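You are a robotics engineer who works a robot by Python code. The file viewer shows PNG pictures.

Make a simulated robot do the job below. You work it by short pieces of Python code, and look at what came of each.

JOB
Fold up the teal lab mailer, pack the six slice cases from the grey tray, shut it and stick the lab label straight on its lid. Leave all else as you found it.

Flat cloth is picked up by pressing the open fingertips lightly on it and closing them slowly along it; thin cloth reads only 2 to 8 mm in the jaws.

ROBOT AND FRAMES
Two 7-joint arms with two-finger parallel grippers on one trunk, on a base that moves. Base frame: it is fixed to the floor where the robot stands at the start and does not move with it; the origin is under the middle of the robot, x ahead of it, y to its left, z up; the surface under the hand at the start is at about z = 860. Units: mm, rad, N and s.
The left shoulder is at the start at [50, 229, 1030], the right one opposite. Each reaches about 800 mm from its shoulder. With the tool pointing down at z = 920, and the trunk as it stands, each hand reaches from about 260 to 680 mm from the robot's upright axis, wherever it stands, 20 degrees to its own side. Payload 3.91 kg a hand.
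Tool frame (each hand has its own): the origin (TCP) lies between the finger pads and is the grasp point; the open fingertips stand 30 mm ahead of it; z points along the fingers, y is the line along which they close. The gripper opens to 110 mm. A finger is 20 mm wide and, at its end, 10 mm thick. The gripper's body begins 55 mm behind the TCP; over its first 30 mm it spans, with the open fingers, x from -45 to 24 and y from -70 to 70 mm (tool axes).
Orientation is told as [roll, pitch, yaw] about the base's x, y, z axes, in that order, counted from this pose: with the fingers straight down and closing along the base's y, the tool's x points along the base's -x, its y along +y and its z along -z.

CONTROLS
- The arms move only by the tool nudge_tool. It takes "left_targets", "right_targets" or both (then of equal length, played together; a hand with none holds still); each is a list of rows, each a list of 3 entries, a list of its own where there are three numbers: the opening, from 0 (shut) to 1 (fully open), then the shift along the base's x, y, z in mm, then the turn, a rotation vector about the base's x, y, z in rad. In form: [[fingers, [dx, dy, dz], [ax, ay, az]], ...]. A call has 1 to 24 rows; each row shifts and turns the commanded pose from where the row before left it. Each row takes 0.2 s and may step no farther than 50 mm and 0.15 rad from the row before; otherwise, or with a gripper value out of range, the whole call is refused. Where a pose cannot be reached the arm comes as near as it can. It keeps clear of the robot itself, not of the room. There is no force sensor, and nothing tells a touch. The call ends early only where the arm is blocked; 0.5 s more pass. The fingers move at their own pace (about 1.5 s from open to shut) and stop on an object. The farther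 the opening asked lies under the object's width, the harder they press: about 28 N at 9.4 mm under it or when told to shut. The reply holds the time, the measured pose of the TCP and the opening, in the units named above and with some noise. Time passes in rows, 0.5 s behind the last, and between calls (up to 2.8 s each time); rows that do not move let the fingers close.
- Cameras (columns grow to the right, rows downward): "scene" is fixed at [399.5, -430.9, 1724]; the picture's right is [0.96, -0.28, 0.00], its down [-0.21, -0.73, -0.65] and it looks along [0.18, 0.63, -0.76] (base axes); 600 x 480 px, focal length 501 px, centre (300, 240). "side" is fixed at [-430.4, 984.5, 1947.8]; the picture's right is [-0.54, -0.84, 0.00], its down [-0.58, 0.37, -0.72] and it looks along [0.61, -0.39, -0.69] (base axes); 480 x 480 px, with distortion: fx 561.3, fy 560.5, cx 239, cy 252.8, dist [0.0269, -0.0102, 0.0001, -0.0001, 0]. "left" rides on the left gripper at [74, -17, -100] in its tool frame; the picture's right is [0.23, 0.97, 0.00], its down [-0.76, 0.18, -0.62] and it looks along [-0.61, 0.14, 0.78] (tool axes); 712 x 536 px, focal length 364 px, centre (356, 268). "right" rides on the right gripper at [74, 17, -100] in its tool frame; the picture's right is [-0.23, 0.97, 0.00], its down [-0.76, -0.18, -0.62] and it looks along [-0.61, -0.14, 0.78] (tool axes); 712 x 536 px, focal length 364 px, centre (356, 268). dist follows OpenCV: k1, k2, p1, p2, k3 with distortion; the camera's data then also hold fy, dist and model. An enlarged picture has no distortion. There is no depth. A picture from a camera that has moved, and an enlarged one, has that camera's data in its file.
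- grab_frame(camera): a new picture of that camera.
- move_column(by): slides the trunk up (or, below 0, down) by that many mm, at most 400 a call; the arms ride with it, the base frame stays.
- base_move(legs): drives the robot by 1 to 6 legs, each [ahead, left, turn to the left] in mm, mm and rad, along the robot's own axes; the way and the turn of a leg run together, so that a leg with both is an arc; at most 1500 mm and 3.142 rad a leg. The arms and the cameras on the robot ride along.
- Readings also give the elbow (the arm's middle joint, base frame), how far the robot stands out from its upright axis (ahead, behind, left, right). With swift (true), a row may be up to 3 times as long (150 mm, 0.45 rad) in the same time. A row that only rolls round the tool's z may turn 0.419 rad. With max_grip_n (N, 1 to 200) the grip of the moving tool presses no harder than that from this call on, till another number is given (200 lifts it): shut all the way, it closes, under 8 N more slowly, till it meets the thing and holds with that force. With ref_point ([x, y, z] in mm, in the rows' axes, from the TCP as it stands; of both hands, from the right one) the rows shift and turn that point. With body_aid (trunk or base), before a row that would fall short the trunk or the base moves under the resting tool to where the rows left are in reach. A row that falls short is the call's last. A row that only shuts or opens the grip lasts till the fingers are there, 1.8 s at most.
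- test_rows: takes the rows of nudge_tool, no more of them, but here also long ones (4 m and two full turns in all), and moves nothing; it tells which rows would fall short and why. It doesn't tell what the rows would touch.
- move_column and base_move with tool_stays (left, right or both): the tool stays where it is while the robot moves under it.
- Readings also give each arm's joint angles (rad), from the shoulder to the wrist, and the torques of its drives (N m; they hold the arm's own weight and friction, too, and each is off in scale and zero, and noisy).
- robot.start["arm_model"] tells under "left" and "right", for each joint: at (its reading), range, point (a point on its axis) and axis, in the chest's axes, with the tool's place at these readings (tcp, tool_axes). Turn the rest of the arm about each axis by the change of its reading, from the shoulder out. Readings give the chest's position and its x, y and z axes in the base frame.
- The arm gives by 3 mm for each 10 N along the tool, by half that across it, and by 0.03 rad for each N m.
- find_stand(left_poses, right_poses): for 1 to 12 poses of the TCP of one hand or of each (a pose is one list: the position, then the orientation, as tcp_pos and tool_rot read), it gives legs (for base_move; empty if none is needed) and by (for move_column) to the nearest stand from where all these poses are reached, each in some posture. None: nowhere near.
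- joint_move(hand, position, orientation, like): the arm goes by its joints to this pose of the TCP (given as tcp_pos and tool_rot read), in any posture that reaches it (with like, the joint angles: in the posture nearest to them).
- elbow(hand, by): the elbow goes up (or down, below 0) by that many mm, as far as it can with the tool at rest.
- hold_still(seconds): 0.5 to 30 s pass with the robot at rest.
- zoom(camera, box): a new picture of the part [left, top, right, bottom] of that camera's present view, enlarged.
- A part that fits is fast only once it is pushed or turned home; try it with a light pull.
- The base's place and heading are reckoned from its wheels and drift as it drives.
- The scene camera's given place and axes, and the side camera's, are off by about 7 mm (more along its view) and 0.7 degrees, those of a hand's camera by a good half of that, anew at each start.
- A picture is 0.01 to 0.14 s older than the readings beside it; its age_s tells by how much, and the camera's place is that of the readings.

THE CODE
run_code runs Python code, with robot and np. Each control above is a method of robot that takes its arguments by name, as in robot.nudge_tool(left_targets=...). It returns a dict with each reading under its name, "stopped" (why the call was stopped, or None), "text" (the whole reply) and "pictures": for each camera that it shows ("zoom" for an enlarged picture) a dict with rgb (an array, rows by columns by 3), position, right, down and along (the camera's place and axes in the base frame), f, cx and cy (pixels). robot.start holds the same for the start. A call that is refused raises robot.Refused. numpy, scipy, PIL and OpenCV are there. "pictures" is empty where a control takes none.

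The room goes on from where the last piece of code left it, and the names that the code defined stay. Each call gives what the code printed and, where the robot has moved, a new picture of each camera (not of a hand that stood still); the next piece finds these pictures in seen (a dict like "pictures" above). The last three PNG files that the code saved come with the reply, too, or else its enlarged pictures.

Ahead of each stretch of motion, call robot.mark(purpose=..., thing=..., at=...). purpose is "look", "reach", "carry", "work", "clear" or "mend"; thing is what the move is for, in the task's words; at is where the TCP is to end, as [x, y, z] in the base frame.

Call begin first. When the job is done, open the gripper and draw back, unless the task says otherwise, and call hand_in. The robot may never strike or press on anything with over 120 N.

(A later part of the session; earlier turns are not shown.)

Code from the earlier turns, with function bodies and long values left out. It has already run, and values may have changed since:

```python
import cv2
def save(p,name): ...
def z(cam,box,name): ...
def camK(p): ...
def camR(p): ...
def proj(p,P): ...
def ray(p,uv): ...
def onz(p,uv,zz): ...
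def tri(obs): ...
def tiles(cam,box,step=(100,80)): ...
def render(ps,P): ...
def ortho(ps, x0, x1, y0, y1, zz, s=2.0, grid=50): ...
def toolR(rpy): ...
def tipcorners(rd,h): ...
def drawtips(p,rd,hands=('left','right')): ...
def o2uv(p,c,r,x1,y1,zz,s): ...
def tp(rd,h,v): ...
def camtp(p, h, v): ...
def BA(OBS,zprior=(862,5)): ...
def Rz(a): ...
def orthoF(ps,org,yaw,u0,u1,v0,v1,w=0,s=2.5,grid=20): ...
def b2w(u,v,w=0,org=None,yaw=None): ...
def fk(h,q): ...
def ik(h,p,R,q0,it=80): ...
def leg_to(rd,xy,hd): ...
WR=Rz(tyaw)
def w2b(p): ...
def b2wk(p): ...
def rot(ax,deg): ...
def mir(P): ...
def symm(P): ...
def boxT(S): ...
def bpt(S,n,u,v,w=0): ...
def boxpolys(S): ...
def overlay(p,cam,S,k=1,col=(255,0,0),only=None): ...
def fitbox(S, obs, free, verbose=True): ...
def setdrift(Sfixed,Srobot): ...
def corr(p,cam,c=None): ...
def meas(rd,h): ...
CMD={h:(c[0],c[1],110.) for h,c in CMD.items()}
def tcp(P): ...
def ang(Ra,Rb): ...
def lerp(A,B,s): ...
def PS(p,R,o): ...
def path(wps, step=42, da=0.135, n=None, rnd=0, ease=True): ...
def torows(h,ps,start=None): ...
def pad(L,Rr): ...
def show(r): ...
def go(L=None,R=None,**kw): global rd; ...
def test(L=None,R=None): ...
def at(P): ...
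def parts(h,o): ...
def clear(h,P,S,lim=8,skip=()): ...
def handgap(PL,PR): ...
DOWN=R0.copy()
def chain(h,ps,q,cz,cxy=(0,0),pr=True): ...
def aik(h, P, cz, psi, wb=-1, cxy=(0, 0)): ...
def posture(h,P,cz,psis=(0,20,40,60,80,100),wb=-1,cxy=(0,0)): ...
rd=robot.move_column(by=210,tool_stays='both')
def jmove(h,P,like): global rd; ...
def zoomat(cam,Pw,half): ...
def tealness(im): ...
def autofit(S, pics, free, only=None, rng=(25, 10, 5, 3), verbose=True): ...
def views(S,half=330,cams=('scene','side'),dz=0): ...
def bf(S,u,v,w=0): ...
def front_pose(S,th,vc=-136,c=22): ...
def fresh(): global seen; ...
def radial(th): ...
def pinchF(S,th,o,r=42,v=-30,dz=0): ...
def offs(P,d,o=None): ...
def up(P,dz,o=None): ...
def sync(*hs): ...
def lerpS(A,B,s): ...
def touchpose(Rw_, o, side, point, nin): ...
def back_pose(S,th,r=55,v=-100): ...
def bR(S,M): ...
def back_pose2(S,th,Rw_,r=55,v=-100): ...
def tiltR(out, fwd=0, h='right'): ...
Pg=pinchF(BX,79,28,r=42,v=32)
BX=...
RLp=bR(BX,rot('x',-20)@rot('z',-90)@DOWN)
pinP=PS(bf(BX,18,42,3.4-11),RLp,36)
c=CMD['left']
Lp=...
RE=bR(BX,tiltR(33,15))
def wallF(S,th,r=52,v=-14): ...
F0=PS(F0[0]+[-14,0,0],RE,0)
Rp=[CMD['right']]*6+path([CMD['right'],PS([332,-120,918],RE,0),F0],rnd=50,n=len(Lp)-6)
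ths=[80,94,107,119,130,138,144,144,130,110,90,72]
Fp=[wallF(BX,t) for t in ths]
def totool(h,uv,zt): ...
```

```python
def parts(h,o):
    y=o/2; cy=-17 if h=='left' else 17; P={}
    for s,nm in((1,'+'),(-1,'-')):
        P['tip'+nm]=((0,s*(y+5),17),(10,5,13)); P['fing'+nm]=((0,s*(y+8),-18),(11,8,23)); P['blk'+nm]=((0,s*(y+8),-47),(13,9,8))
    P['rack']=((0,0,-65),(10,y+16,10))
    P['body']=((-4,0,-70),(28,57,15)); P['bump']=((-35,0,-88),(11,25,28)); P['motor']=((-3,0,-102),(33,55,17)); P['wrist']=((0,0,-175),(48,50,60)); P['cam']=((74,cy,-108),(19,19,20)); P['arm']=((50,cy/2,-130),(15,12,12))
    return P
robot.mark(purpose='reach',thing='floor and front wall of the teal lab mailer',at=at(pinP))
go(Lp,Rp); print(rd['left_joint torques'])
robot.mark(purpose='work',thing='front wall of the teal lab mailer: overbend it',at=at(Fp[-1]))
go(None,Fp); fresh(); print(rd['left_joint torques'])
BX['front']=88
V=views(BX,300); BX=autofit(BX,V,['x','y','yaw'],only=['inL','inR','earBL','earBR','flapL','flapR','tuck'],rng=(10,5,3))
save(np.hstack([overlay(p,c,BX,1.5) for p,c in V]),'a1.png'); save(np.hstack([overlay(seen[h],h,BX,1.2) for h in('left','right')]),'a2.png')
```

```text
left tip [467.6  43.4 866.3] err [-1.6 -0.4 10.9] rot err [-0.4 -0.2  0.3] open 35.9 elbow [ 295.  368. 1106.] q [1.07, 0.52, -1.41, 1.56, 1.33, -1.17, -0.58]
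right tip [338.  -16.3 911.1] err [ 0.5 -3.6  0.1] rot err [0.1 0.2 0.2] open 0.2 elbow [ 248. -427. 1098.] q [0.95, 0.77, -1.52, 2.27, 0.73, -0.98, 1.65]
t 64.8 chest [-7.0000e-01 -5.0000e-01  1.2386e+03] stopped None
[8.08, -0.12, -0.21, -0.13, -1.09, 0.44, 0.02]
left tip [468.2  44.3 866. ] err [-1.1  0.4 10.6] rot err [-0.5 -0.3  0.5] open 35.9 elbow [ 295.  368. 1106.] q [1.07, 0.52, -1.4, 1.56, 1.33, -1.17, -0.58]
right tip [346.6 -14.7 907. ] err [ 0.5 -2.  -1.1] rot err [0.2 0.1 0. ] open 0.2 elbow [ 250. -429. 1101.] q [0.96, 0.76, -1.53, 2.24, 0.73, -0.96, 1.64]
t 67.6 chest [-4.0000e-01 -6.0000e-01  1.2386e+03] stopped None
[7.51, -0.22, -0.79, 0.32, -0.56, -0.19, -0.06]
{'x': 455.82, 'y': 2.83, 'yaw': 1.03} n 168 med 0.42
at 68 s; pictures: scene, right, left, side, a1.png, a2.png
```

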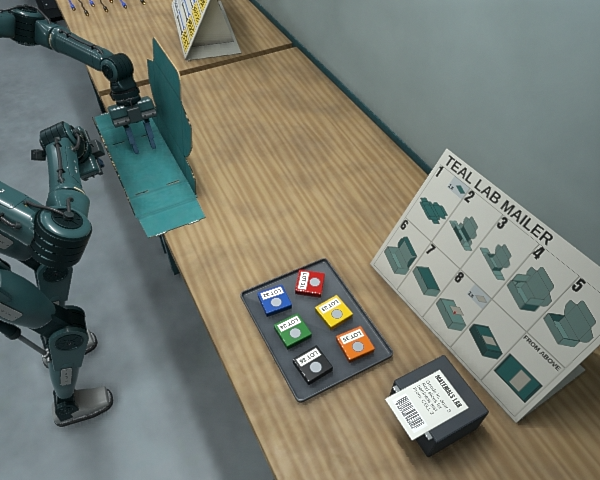

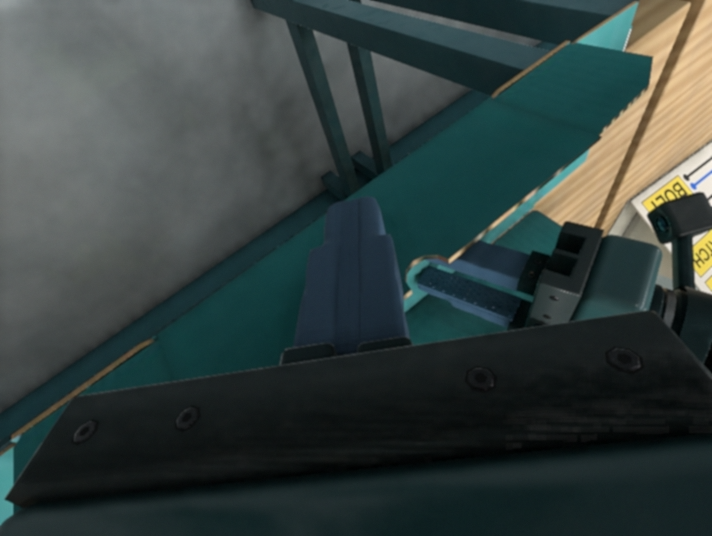

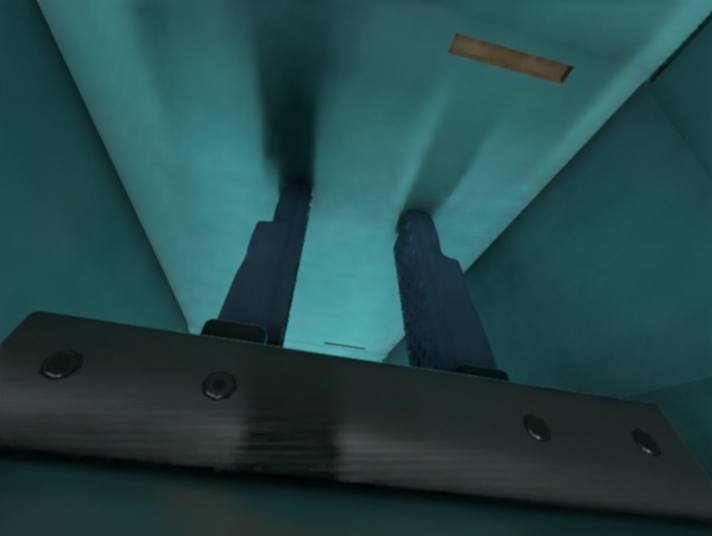

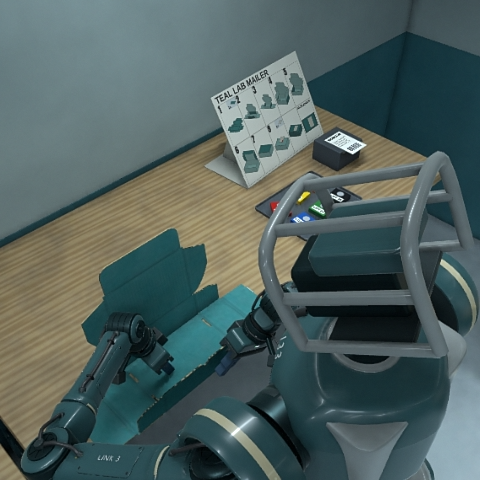

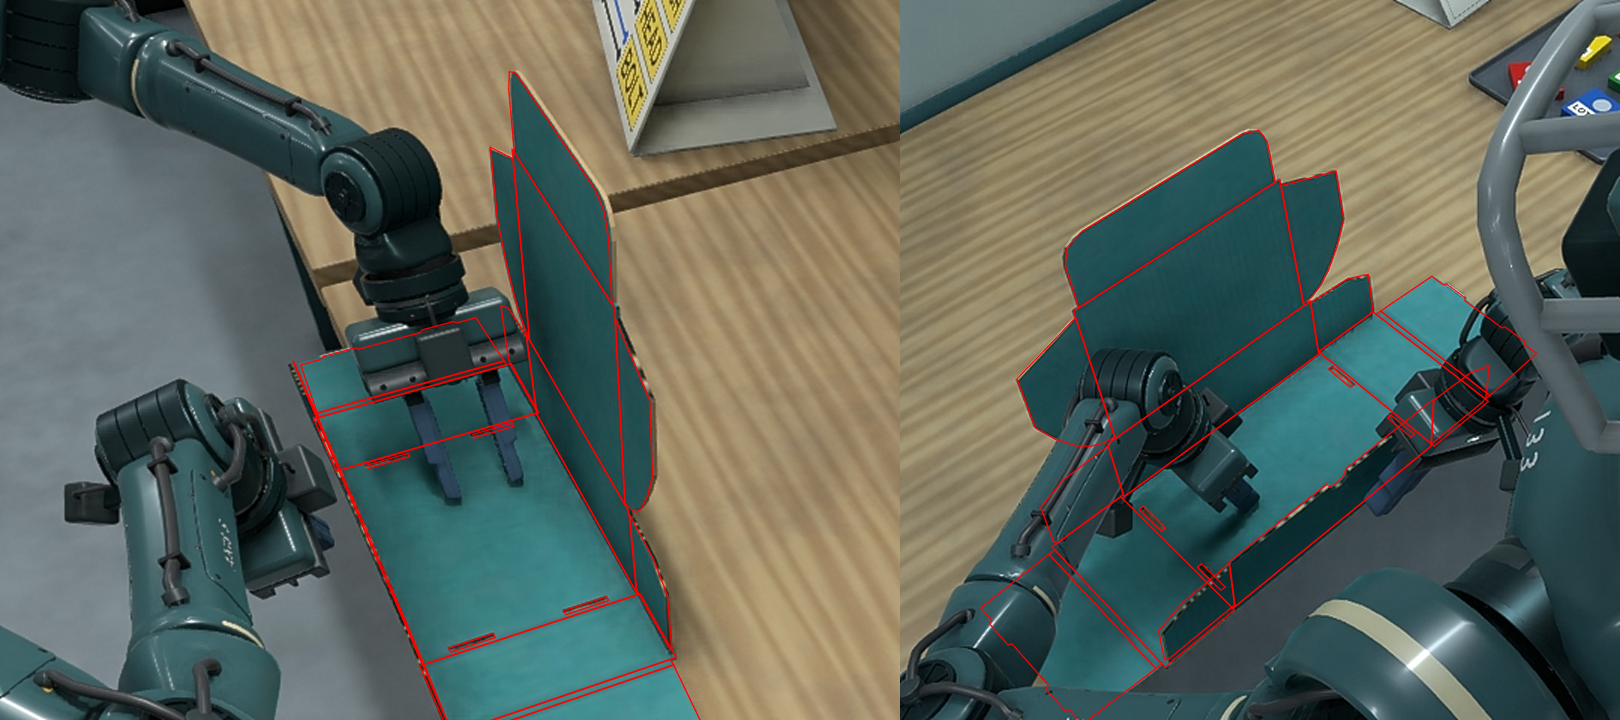

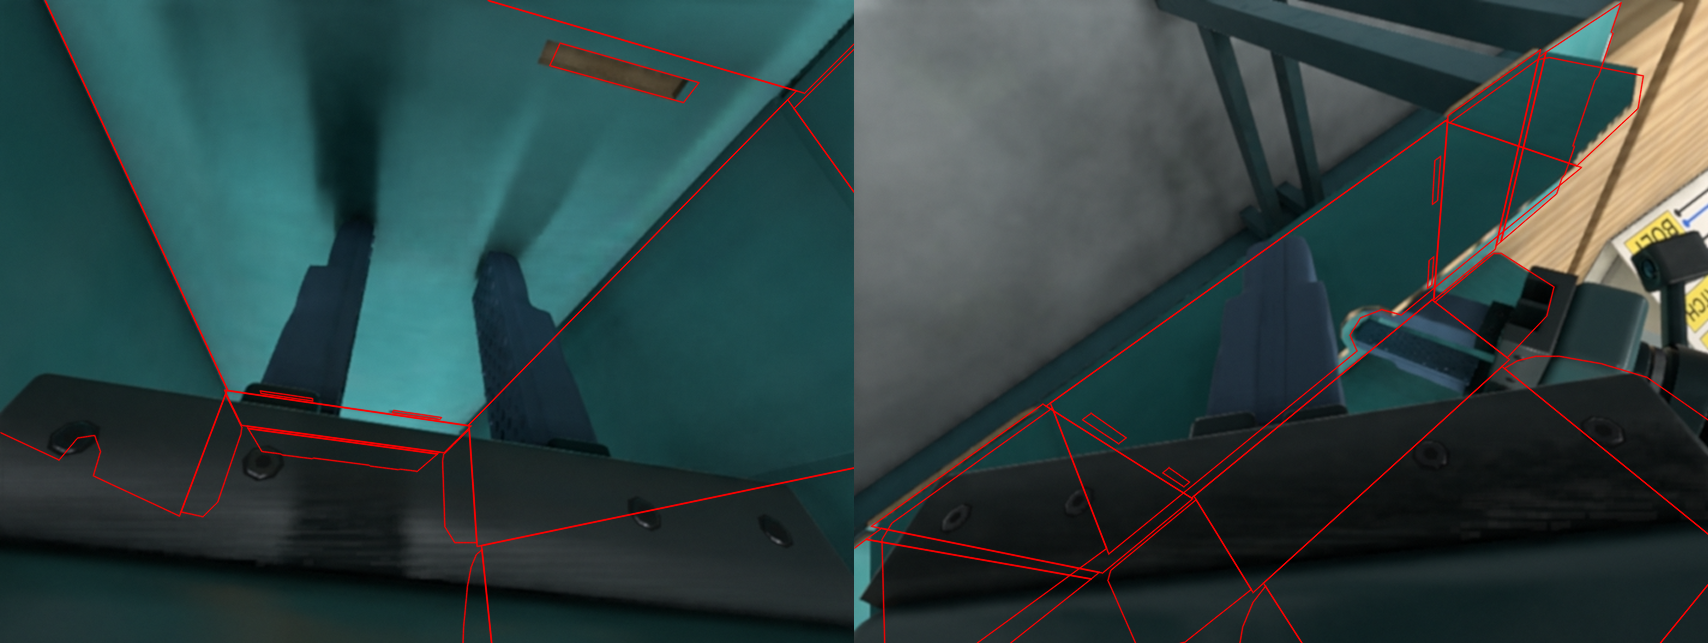

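```python
BX.update(x=455.3,y=2.5,yaw=1.0,front=86.5)
def earpose(S,name,th,Rw_,r=57,hh=20):
    sg=1 if name[-1]=='L' else -1; su=1 if name[3]=='B' else -1
    R,t=boxT({**S,name:th})[name]
    return touchpose(Rw_,0,0,R@np.array([su*(76+hh),sg*(115+r),-2.7])+t,R[:,2])
RE=bR(BX,tiltR(33,15))
ths=[0,16,34,52,70,88,105,121,135,146,152,152,136,114,92,72]
Ep=[earpose(BX,'earFR',t,RE) for t in ths]
E0=PS(Ep[0][0]+[-14,0,2],RE,0)
Ap=path([CMD['right'],PS([346,-120,895],RE,0),E0],rnd=40)
print([clear('right',P,BX) for P in Ap])
for t,P in zip(ths,Ep): print(t,P[0].round(),clear('right',P,{**BX,'earFR':t}),handgap(pinP,P))
test(None,Ap+Ep)
```

```text
[{}, {}, {}, {}, {}]
0 [ 368. -171.  882.] {'earFR:tip+': 3.1, 'earFR:fing+': 6.9, 'earFR:tip-': 3.2, 'earFR:fing-': 7.3} (210.4, 'tip-', 'tip+')
16 [ 383. -172.  883.] {'earFR:tip+': 3.3, 'earFR:tip-': 5.7} (207.9, 'tip-', 'tip+')
34 [ 401. -169.  884.] {'earFR:tip+': 2.9, 'earFR:tip-': 7.7} (201.2, 'tip-', 'tip+')
52 [ 417. -159.  885.] {'earFR:tip+': 3.0} (189.2, 'tip-', 'tip+')
70 [ 430. -144.  886.] {'earFR:tip+': 3.1} (172.4, 'tip-', 'tip+')
88 [ 437. -126.  886.] {'earFR:tip+': 1.9} (154.7, 'tip-', 'tip+')
105 [ 439. -111.  887.] {'earFR:tip+': 2.4} (140.2, 'tip-', 'tip+')
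121 [436. -97. 886.] {'earFR:tip+': 2.8, 'earFR:fing+': 6.4} (126.0, 'tip-', 'tip+')
135 [431. -84. 886.] {'earFR:tip+': 2.1, 'earFR:fing+': 3.8, 'earFR:tip-': 7.9} (114.5, 'tip-', 'tip+')
146 [424. -75. 886.] {'earFR:tip+': 3.0, 'earFR:fing+': 2.6, 'earFR:tip-': 6.7} (106.9, 'tip-', 'tip+')
152 [420. -70. 885.] {'earFR:tip+': 2.5, 'earFR:fing+': 1.3, 'earFR:tip-': 6.1, 'earFR:fing-': 6.9} (103.5, 'tip-', 'tip+')
152 [420. -70. 885.] {'earFR:tip+': 2.5, 'earFR:fing+': 1.3, 'earFR:tip-': 6.1, 'earFR:fing-': 6.9} (103.5, 'tip-', 'tip+')
136 [430. -83. 886.] {'earFR:tip+': 2.2, 'earFR:fing+': 3.6, 'earFR:tip-': 7.8} (113.8, 'tip-', 'tip+')
114 [ 438. -103.  887.] {'earFR:tip+': 2.0, 'earFR:fing+': 7.1} (132.2, 'tip-', 'tip+')
92 [ 438. -123.  886.] {'earFR:tip+': 2.1} (151.4, 'tip-', 'tip+')
72 [ 431. -142.  886.] {'earFR:tip+': 3.2} (170.3, 'tip-', 'tip+')
21 rows: every row is in reach
at 68 s; pictures: scene, side
```

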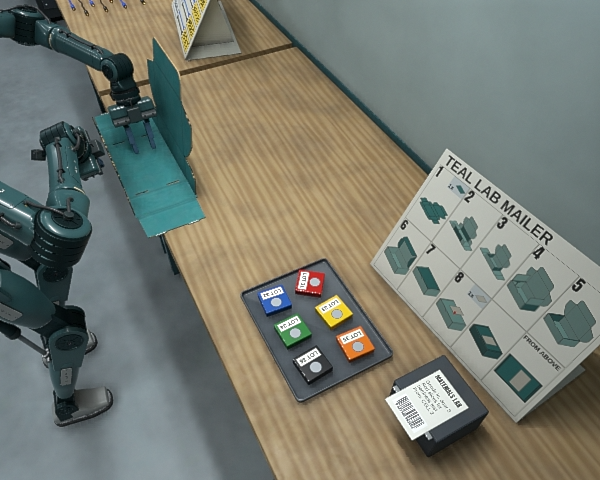

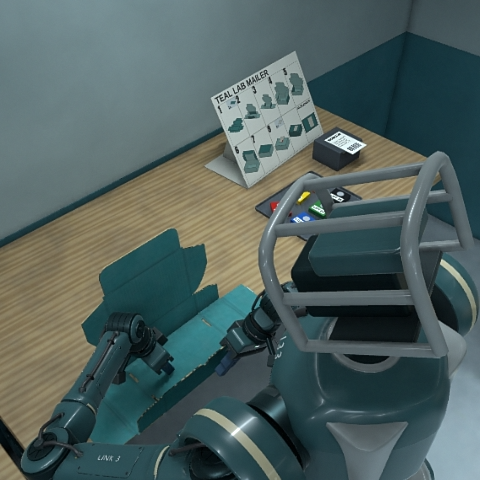

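```python
ths=[0,16,34,52,70,88,105,121,135,145,150,150,134,112,90,68]
lean=[12,11,10,8,6,5,4,3,2,2,2,2,3,5,7,9]
Ep=[earpose(BX,'earFR',t,bR(BX,tiltR(33,l))) for t,l in zip(ths,lean)]
E0=PS(Ep[0][0]+[-14,0,2],Ep[0][1],0)
Ap=path([CMD['right'],PS([346,-120,895],RE,0),E0],rnd=40)
robot.mark(purpose='work',thing='front right ear of the teal lab mailer: fold it in',at=at(Ep[-1]))
go(None,Ap+Ep); fresh()
BX['earFR']=92
def look(S,half=200,ctr_=None,k=1.5,hands=('left','right')):
    global V
    V=views(S,half) if ctr_ is None else [(zoomat(c,bf(S,*ctr_),half),c) for c in('scene','side')]
    save(np.hstack([overlay(p,c,S,k) for p,c in V]),'a1.png'); save(np.hstack([overlay(seen[h],h,S,1.2) for h in hands]),'a2.png')
look(BX,170,(0,-90,50))
```

```text
left tip [467.9  44.5 866. ] err [-1.4  0.6 10.6] rot err [-0.5 -0.3  0.2] open 35.9 elbow [ 296.  368. 1110.] q [1.07, 0.52, -1.4, 1.56, 1.33, -1.17, -0.59]
right tip [ 429.2 -148.1  884.3] err [ 0.5 -1.9 -1.6] rot err [ 0.2 -0.   0.2] open 0.2 elbow [ 213. -484. 1161.] q [1.11, 1.02, -1.58, 1.89, 1.53, -0.74, 0.77]
t 72.3 chest [-3.0000e-01 -4.0000e-01  1.2385e+03] stopped None
at 72 s; pictures: scene, right, side, a1.png, a2.png
```

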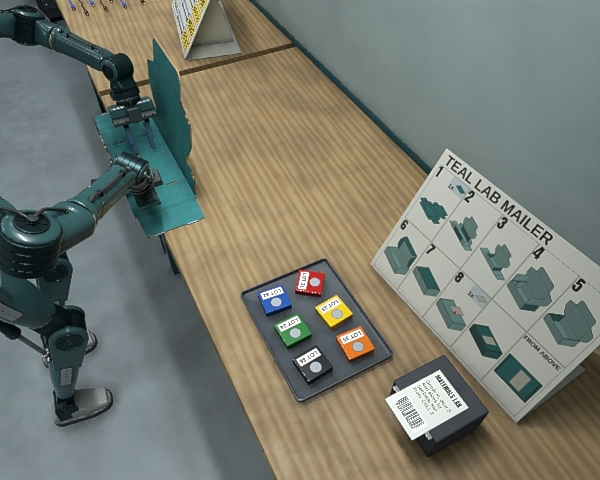

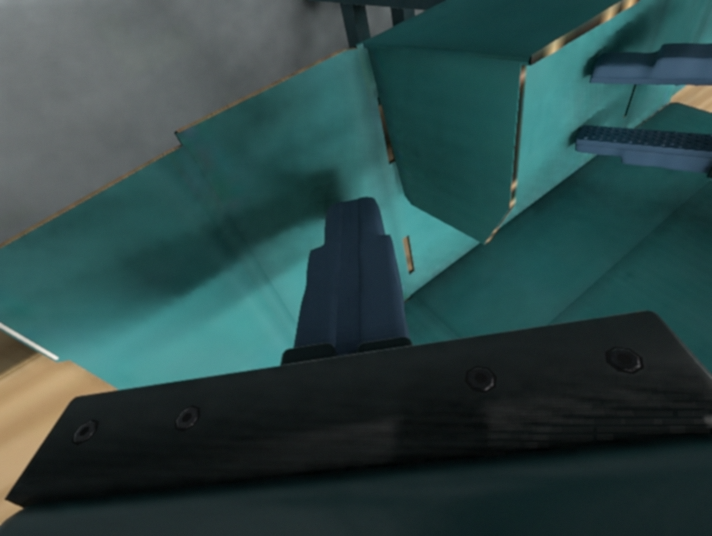

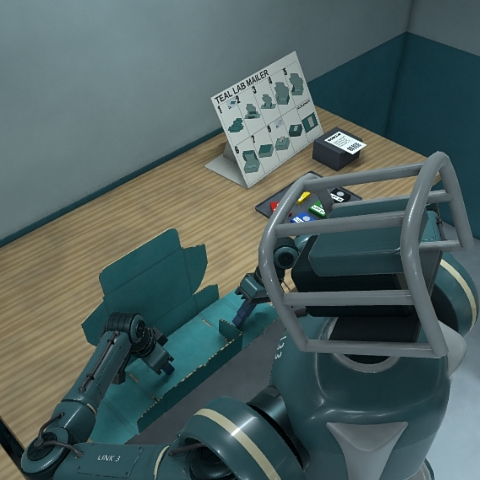

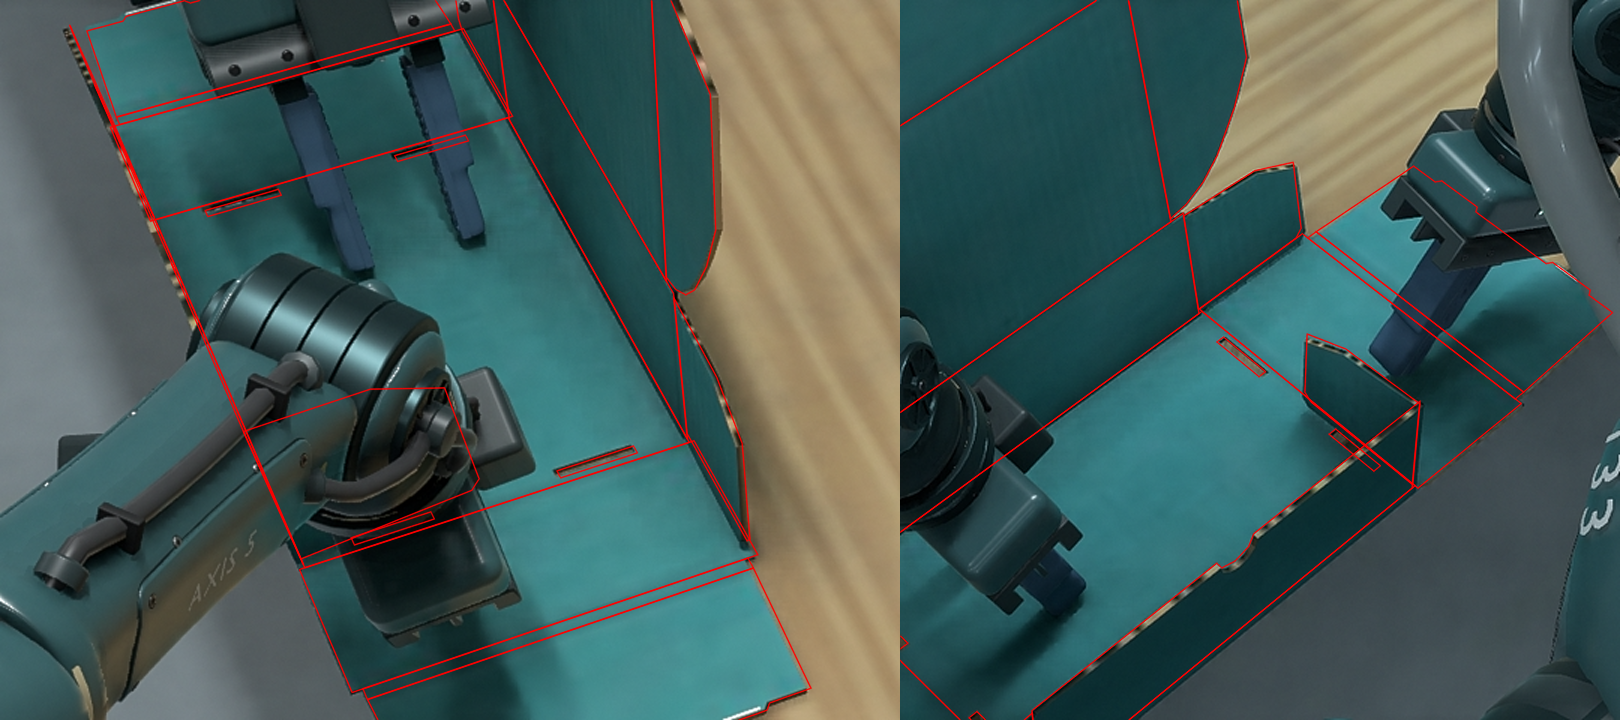

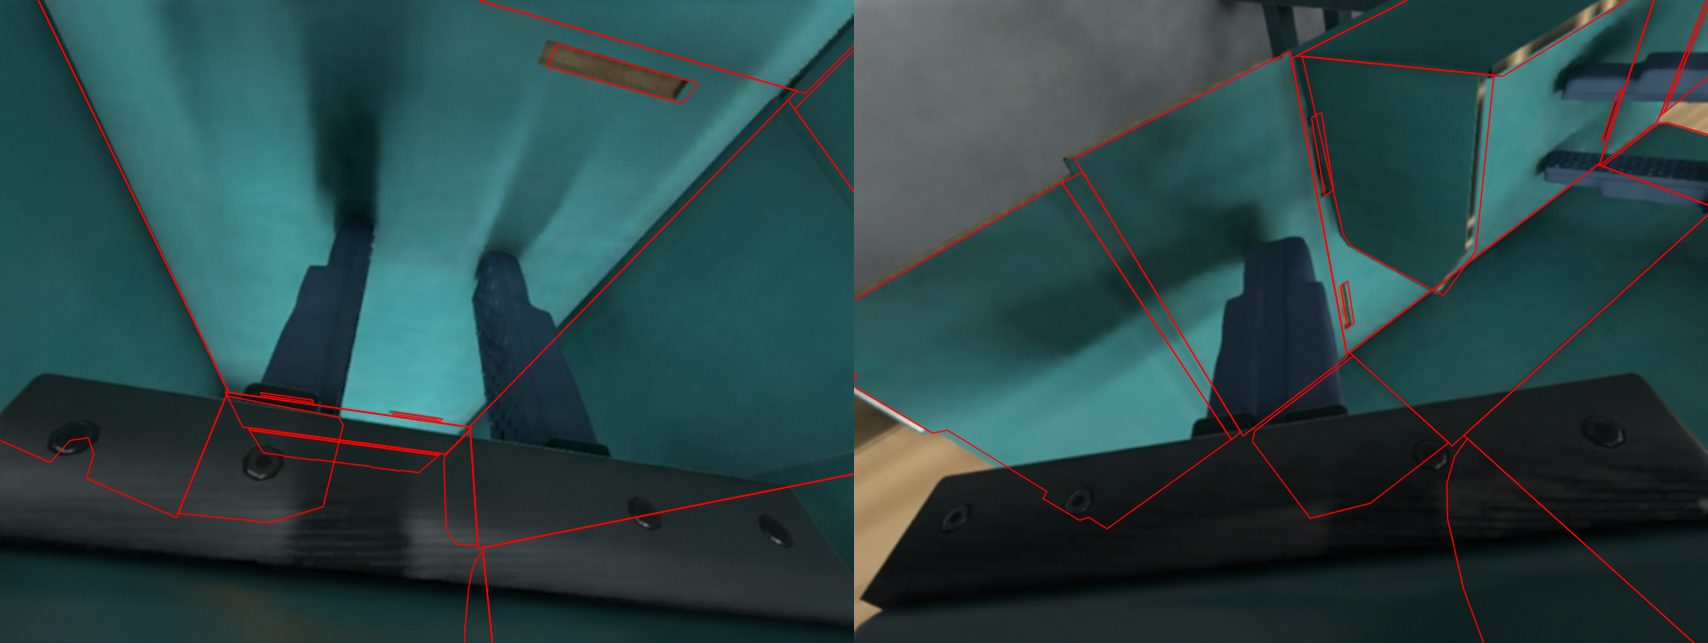

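```python
ths=[0,16,34,52,70,88,105,121,135,145,150,150,134,112,90,68]
def backear(h,S):
    nm='earBR' if h=='right' else 'earBL'; sg=-1 if h=='right' else 1
    outs=[40,40,39,37,35,33,32,30,29,28,28,28,29,30,31,32]; lean=[2,3,5,7,9,10,11,11,11,11,11,11,10,8,6,4]
    Ep=[earpose(S,nm,t,bR(S,tiltR(o_,l,h)),r=56) for t,o_,l in zip(ths,outs,lean)]
    R_=Ep[0][1]
    Ap=path([CMD[h],PS(bf(S,45,sg*213,22),R_,0),PS(bf(S,103,sg*207,22),R_,0),PS(Ep[0][0]+[10,0,1],R_,0)],rnd=[25,14],step=30)
    print([clear(h,P,S) for P in Ap])
    for t,P in zip(ths,Ep): print(t,P[0].round(),clear(h,P,{**S,nm:t}),handgap(*((pinP,P) if h=='right' else (P,pinP))))
    return Ap,Ep
Ap,Ep=backear('right',BX); test(None,Ap+Ep)
```

```text
[{}, {}, {}, {}, {}, {}, {}, {'earBR:fing+': 7.4}]
0 [ 549. -167.  882.] {'earBR:tip+': 0.0, 'earBR:fing+': -2.5, 'earBR:tip-': 0.5, 'earBR:fing-': 0.1} (200.4, 'tip+', 'tip+')
16 [ 535. -169.  883.] {'earBR:tip+': 2.9, 'earBR:fing+': 1.8, 'earBR:tip-': 5.4, 'earBR:fing-': 6.3} (200.1, 'tip+', 'tip+')
34 [ 518. -167.  885.] {'earBR:tip+': 3.1, 'earBR:fing+': 4.0, 'earBR:tip-': 7.1} (195.9, 'tip+', 'tip+')
52 [ 501. -158.  886.] {'earBR:tip+': 2.9, 'earBR:fing+': 6.5} (187.1, 'tip+', 'tip+')
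70 [ 488. -144.  887.] {'earBR:tip+': 2.0} (173.3, 'tip+', 'tip+')
88 [ 480. -126.  888.] {'earBR:tip+': 2.2} (155.6, 'tip+', 'tip+')
105 [ 478. -109.  888.] {'earBR:tip+': 2.5} (137.5, 'bump', 'body')
121 [480. -95. 888.] {'earBR:tip+': 2.0} (120.4, 'bump', 'body')
135 [485. -82. 888.] {'earBR:tip+': 2.9} (106.6, 'bump', 'body')
145 [491. -74. 887.] {'earBR:tip+': 2.4, 'earBR:tip-': 7.3} (97.0, 'bump', 'body')
150 [494. -70. 887.] {'earBR:tip+': 2.7, 'earBR:tip-': 6.5} (93.3, 'bump', 'body')
150 [494. -70. 887.] {'earBR:tip+': 2.7, 'earBR:tip-': 6.5} (93.3, 'bump', 'body')
134 [485. -83. 888.] {'earBR:tip+': 3.1} (108.0, 'bump', 'body')
112 [ 479. -103.  888.] {'earBR:tip+': 2.6} (129.8, 'bump', 'body')
90 [ 480. -123.  888.] {'earBR:tip+': 2.0} (151.8, 'bump', 'body')
68 [ 489. -146.  887.] {'earBR:tip+': 2.1, 'earBR:fing+': 7.8} (175.1, 'tip+', 'tip+')
24 rows: every row is in reach
at 72 s; pictures: scene, side
```

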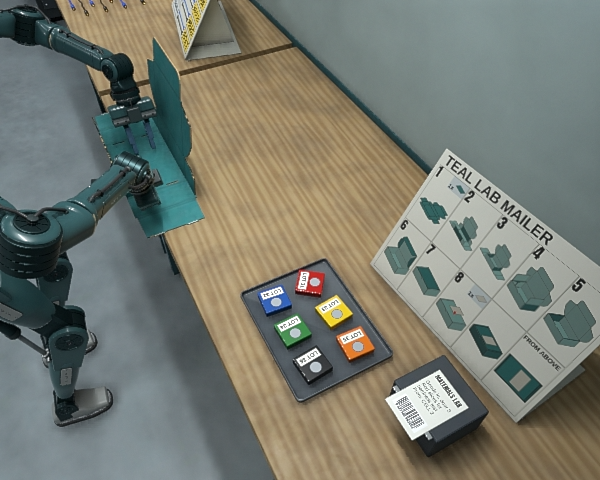

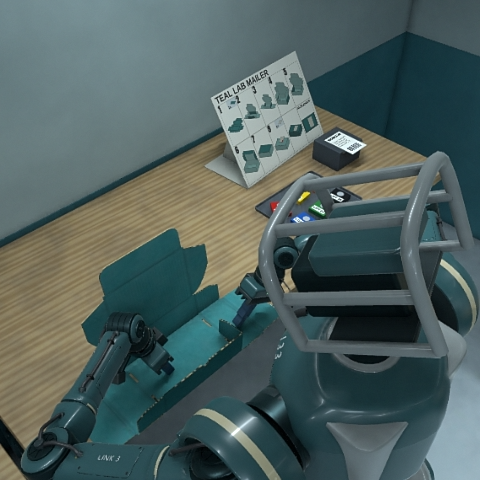

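```python
robot.mark(purpose='work',thing='back right ear of the teal lab mailer: fold it in',at=at(Ep[-1]))
go(None,Ap+Ep); fresh()
BX['earBR']=92
look(BX,170,(0,-90,50))
```

```text
left tip [469.   44.5 866.2] err [-0.3  0.7 10.8] rot err [-0.3 -0.4  0.5] open 35.6 elbow [ 296.  366. 1107.] q [1.07, 0.52, -1.4, 1.56, 1.33, -1.17, -0.58]
right tip [ 488.2 -147.5  884.2] err [-1.1 -1.7 -3.1] rot err [0.4 0.1 0.2] open 0.2 elbow [ 256. -451. 1162.] q [1.21, 0.85, -1.59, 1.57, 1.79, -0.88, 0.54]
t 78.0 chest [-2.0000e-01  7.0000e-01  1.2373e+03] stopped None
at 78 s; pictures: scene, right, side, a1.png, a2.png
```

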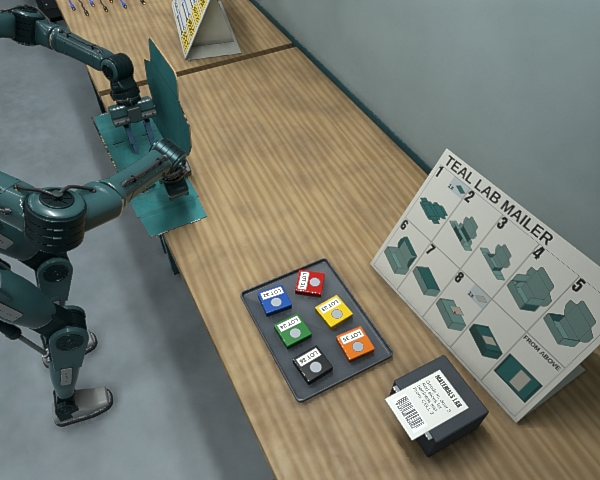

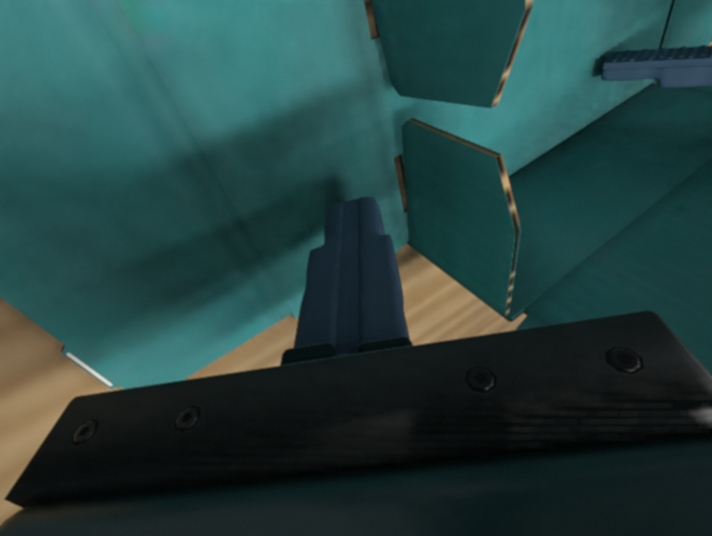

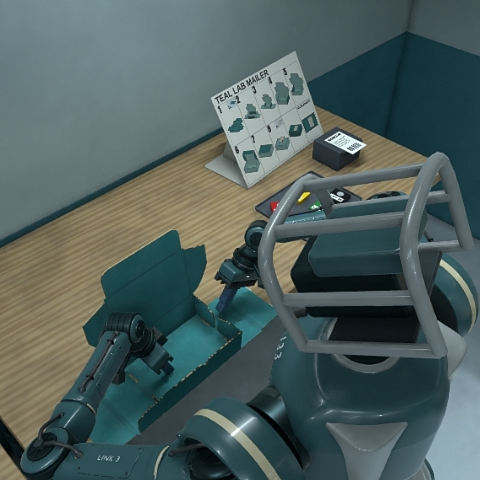

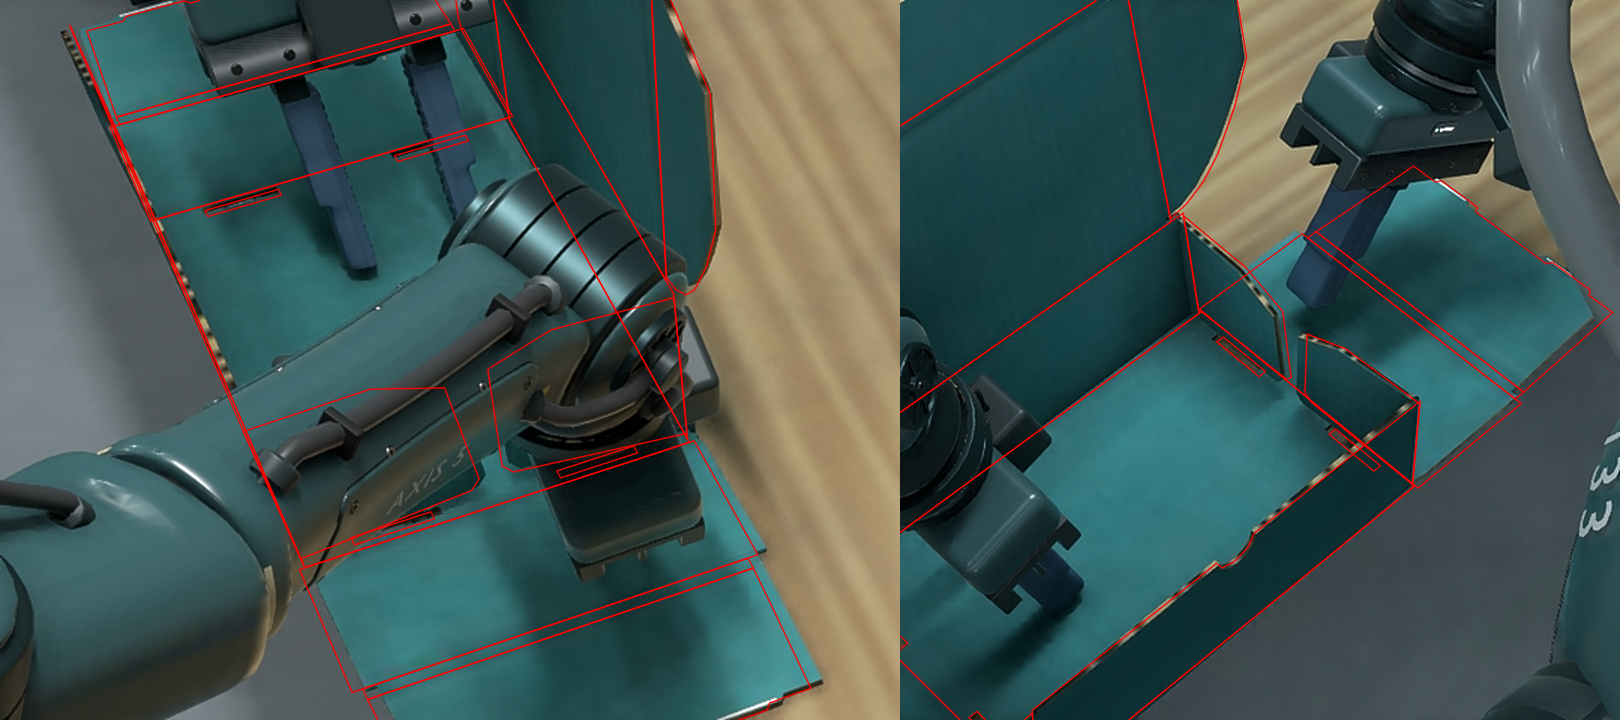

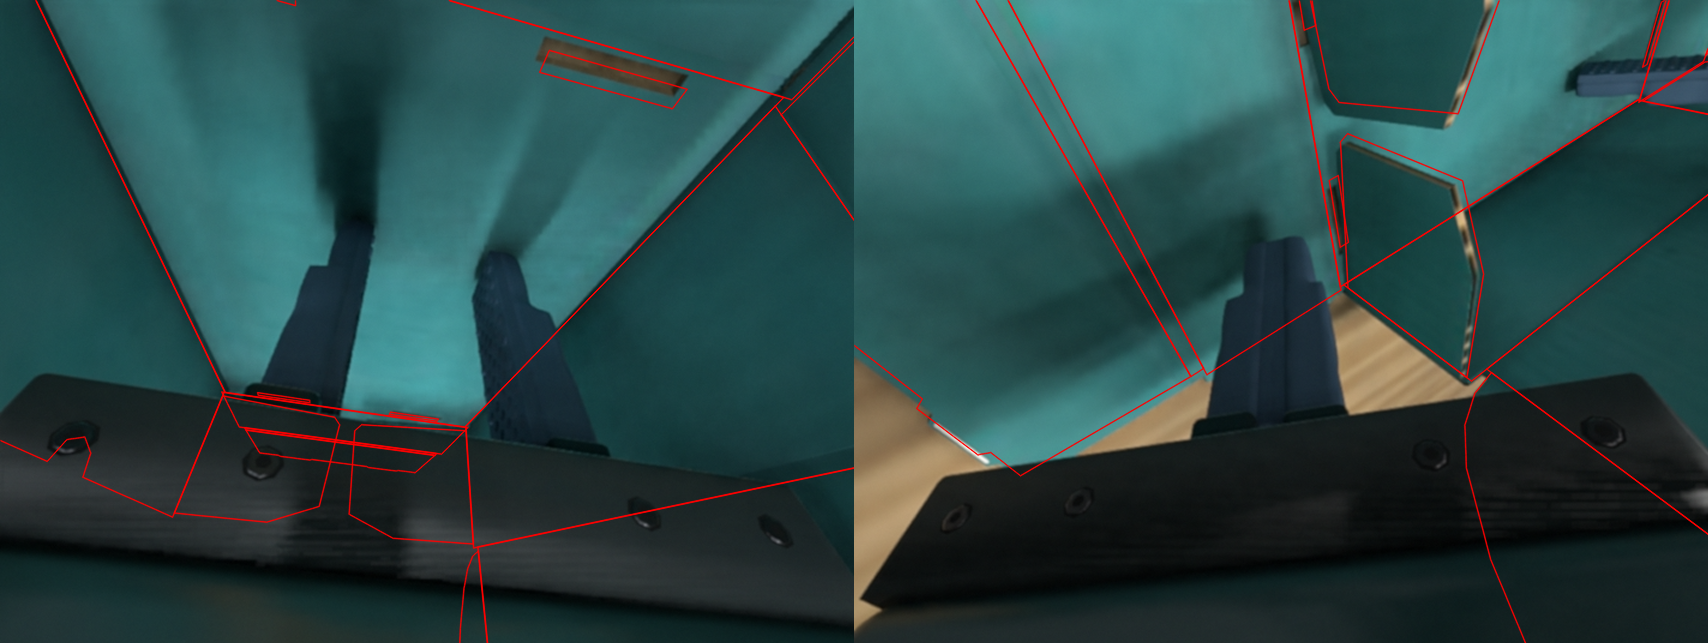

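```python
BX=autofit(BX,V+views(BX,300),['x','y','yaw'],only=['inL','inR','outR'],rng=(6,3))
BX=autofit(BX,views(BX,300),['back','lid'],only=['flapL','flapR','tuck','earBL'],rng=(8,4,3))
# planar model: s outward, z up from the board's mid-plane
def chain2(q):
    P=[np.array([117.,0])]; a=0
    for L,d in zip((72,6,70),q): a+=d; P.append(P[-1]+L*np.array([np.cos(a),np.sin(a)]))
    return P
def fingers2(c,al,o):
    a=np.radians(al); up_=np.array([np.sin(a),np.cos(a)]); inw=np.array([-np.cos(a),np.sin(a)]); out=[]
    for sg in(1,-1):
        out.append([c+sg*(o/2+y)*inw+z*up_ for y,z in((0,0),(7.5,0),(10,2.5),(10,24),(15.5,27),(16,85),(0,85))])
    return out
def keyA(A,al,o):  # by the inner finger's outer tip corner
    a=np.radians(al); return (np.array(A,float)-(o/2+9.3)*np.array([-np.cos(a),np.sin(a)])-.7*np.array([np.sin(a),np.cos(a)]),al,o)
def keyB(Bp_,al,o): # by the outer finger's pad corner
    a=np.radians(al); return (np.array(Bp_,float)+(o/2)*np.array([-np.cos(a),np.sin(a)]),al,o)
def segd(p,a,b):
    t=np.clip((p-a)@(b-a)/((b-a)@(b-a)),0,1); return a+t*(b-a)
def sim(keys,mu,nsub=260,draw=None):
    q=np.zeros(3); mx=np.zeros(3); kk=4.7*57.3; log=[]; anchors={}
    setf=lambda m:np.minimum(.64*m,np.maximum(0,m-np.radians(20)))
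    prev=None
    for k0,k1 in zip(keys,keys[1:]):
        fmax=0
        for s in np.arange(1,nsub+1)/nsub:
            F=fingers2(k0[0]+(k1[0]-k0[0])*s,k0[1]+(k1[1]-k0[1])*s,k0[2]+(k1[2]-k0[2])*s)
            dF=[np.mean(f[:2],0)-np.mean(g[:2],0) for f,g in zip(F,prev or F)]; prev=F
            P=chain2(q); con=[]
            for i in(0,2):
                for j,f in enumerate(F):
                    for m,v in enumerate(f[:5]):
                        c=segd(v,P[i],P[i+1]); d=np.linalg.norm(c-v)
                        if d<1.9: con.append((i,c,(c-v)/d,1.9-d,dF[j],(i,j,m)))
                c=segd(np.array([114.,68]),P[i],P[i+1]); d=np.linalg.norm(c-[114,68])
                if d<1.9: con.append((i,c,(c-[114,68])/d,1.9-d,np.zeros(2),('ear',i)))
            for i in(1,2,3):
                for j,f in enumerate(F):
                    c=min((segd(P[i],a,b) for a,b in zip(f,f[1:]+f[:1])),key=lambda c:np.linalg.norm(c-P[i])); d=np.linalg.norm(P[i]-c)
                    if d<1.9: con.append((i-1,P[i],(P[i]-c)/d,1.9-d,dF[j],('v',i,j)))
            tau=-kk*(q-setf(mx)); K=np.eye(3)*(kk+np.array([6000,1500,1500])); kc=15.; new={}; Js=[]
            if q[0]>np.pi/2: tau[0]-=3e4*(q[0]-np.pi/2); K[0,0]+=3e4
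            if q[0]<0: tau[0]-=3e4*q[0]; K[0,0]+=3e4
            for i in(1,2):
                if q[i]>1.62: tau[i]-=1e4*(q[i]-1.62); K[i,i]+=1e4
            for i,c,n,pen,df,key in con:
                J=np.array([[-(c-P[m])[1],(c-P[m])[0]] if m<=i else [0,0] for m in range(3)]).T; t=np.array([-n[1],n[0]])
                fn=kc*pen; ft=anchors.get(key,0)+4*(df@t); st_=abs(ft)<mu*fn; ft=np.clip(ft,-mu*fn,mu*fn)
                tau+=J.T@(fn*n+ft*t); K+=kc*np.outer(J.T@n,J.T@n)+4*np.outer(J.T@t,J.T@t); Js.append((key,ft,J.T@t)); fmax=max(fmax,fn)
            dq=np.linalg.solve(K,tau); dq*=min(1,.006/max(1e-9,np.abs(dq).max())); q=q+dq; mx=np.maximum(mx,q)
            anchors={key:ft-4*(jt@dq) for key,ft,jt in Js}
        log.append((np.degrees(q).round(),round(fmax,1),F,chain2(q),[c[5] for c in con]))
    return log
def drawlog(logs,name):
    rows=[]
    for log in logs:
        ims=[]
        for qd,fm,F,P,cs in log:
            im=np.full((230,190,3),255,np.uint8); T=lambda p:(int((p[0]-40)*.72),int(190-p[1]*.72))
            cv2.line(im,T((40,0)),T((117,0)),(0,0,0),1); cv2.line(im,T((114,3)),T((114,68)),(200,120,0),1)
            cv2.polylines(im,[np.array([T(p) for p in P])],False,(0,150,150),2)
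            for f in F: cv2.polylines(im,[np.array([T(p) for p in f])],True,(0,0,160),1)
            cv2.putText(im,'%d %d %d F%.0f'%(*qd,fm),(3,222),0,.45,(200,0,0),1); ims.append(im)
        while len(ims)%9: ims.append(ims[0]*0+255)
        rows+=[np.hstack(ims[i:i+9]) for i in range(0,len(ims),9)]
    save(np.vstack(rows),name)
KEYS=[keyA((256,-22),32,0),keyA((256,-12),32,0),keyA((254,8),34,0),keyA((246,30),42,5),keyA((232,52),50,15),keyA((210,72),55,28),keyA((184,86),55,40),keyA((158,95),55,45),keyA((132,100),55,45),
keyB((131,52),55,45),keyB((119,52),55,45),keyB((118.6,52),42,45),keyB((118.6,52),28,45),keyB((118.6,50),14,44),keyB((118.6,46),2,40),keyB((118.6,34),0,32),keyB((118.6,24),0,22),keyB((118.6,18),0,14),keyB((118.6,18),0,10)]
logs=[sim(KEYS,mu) for mu in(.4,1.)]; drawlog(logs,'a1.png')
```

```text
{'x': 455.77, 'y': 1.97, 'yaw': 2.11} n 68 med 0.28
{'back': 86.44, 'lid': -2.51} n 87 med 0.34
at 78 s; pictures: a1.png
```

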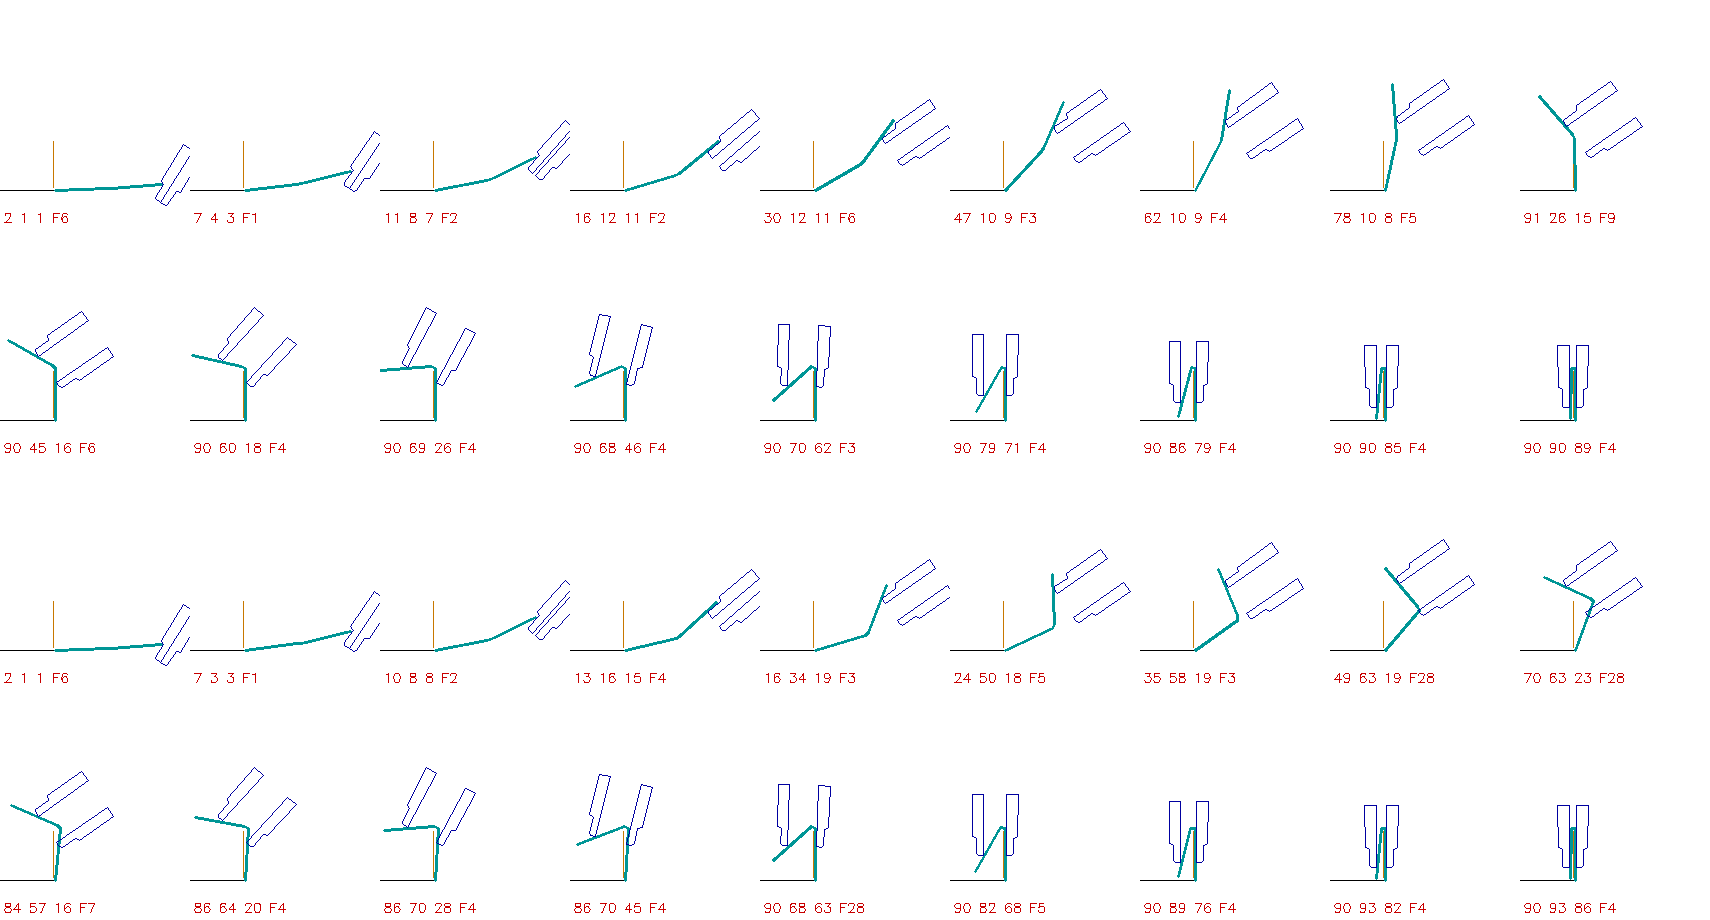

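```python
def sidepose(S,h,key,u):
    sg=-1 if h=='right' else 1; c,al,o=key
    return PS(bf(S,u,sg*c[0],c[1]-1.35),bR(S,tiltR(al,0,h)),o)
US=[-64,-64,-64,-62,-56,-47,-38,-30,-25]+[-25]*10
def sideplan(S,h):
    sg=-1 if h=='right' else 1; X='R' if h=='right' else 'L'
    K=[sidepose(S,h,k,u) for k,u in zip(KEYS,US)]
    Ap=path([CMD[h],PS(bf(S,-64,sg*296,26),K[0][1],0),PS(bf(S,-64,sg*283,-22),K[0][1],0),K[0]],rnd=[22,8],step=32)
    print([clear(h,P,S) for P in Ap])
    for P,l in zip(K[1:],logs[0]):
        print(P[0].round(),{k:v for k,v in clear(h,P,{**S,'out'+X:l[0][0],'br'+X:l[0][1],'in'+X:l[0][2]}).items() if k[:3] not in('inR','inL','out','brR','brL')},handgap(*((pinP,P) if h=='right' else (P,pinP))))
    return Ap,K
Ap,K=sideplan(BX,'right'); test(None,Ap+K[1:])
```

```text
[{}, {}, {}, {}, {}, {}, {'table:tip+': 7.5, 'table:tip-': 7.2}, {'table:tip+': 7.5, 'table:fing+': 6.5, 'table:tip-': 7.2, 'table:fing-': 6.0}, {'inR:tip+': 2.6, 'inR:fing+': -0.5, 'table:tip+': 8.0, 'table:fing+': 7.0, 'table:tip-': 7.7, 'table:fing-': 6.1}]
[ 402. -264.  844.] {'table:tip+': 8.0, 'table:fing+': 7.0, 'table:tip-': 7.7, 'table:fing-': 6.5} (290.9, 'bump', 'body')
[ 401. -262.  864.] {} (289.0, 'tip-', 'tip+')
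[ 403. -254.  883.] {} (282.5, 'tip-', 'tip+')
[ 409. -242.  900.] {} (266.5, 'bump', 'tip+')
[ 417. -222.  914.] {} (241.3, 'bump', 'tip+')
[ 425. -200.  923.] {} (213.7, 'bump', 'tip+')
[ 432. -175.  930.] {} (187.0, 'bump', 'tip+')
[ 436. -149.  935.] {} (161.0, 'bump', 'tip+')
[ 435. -117.  932.] {} (129.3, 'bump', 'tip+')
[ 435. -105.  932.] {'earFR:tip-': 5.8} (117.3, 'bump', 'tip+')
[ 435. -101.  929.] {'earFR:tip-': 5.4} (107.7, 'bump', 'tip+')
[434. -98. 924.] {'earFR:tip-': 5.4} (101.2, 'bump', 'tip+')
[434. -96. 917.] {'earFR:tip-': 5.6} (96.4, 'bump', 'fing+')
[434. -97. 908.] {'earFR:tip-': 5.3, 'earFR:fing-': 6.1} (82.9, 'bump', 'body')
[ 435. -101.  896.] {'earFR:tip-': 5.2, 'earFR:fing-': 5.2} (78.9, 'bump', 'body')
[ 435. -106.  886.] {'earFR:tip-': 5.1, 'earFR:fing-': 5.2} (81.2, 'bump', 'body')
[ 435. -110.  880.] {'earFR:tip-': 5.1, 'earFR:fing-': 5.1} (84.3, 'bump', 'body')
[ 435. -112.  880.] {'earFR:tip+': 4.2, 'earFR:fing+': 4.1, 'earFR:tip-': 5.1, 'earFR:fing-': 5.1} (86.3, 'bump', 'body')
27 rows: every row is in reach
at 78 s; pictures: scene, side
```

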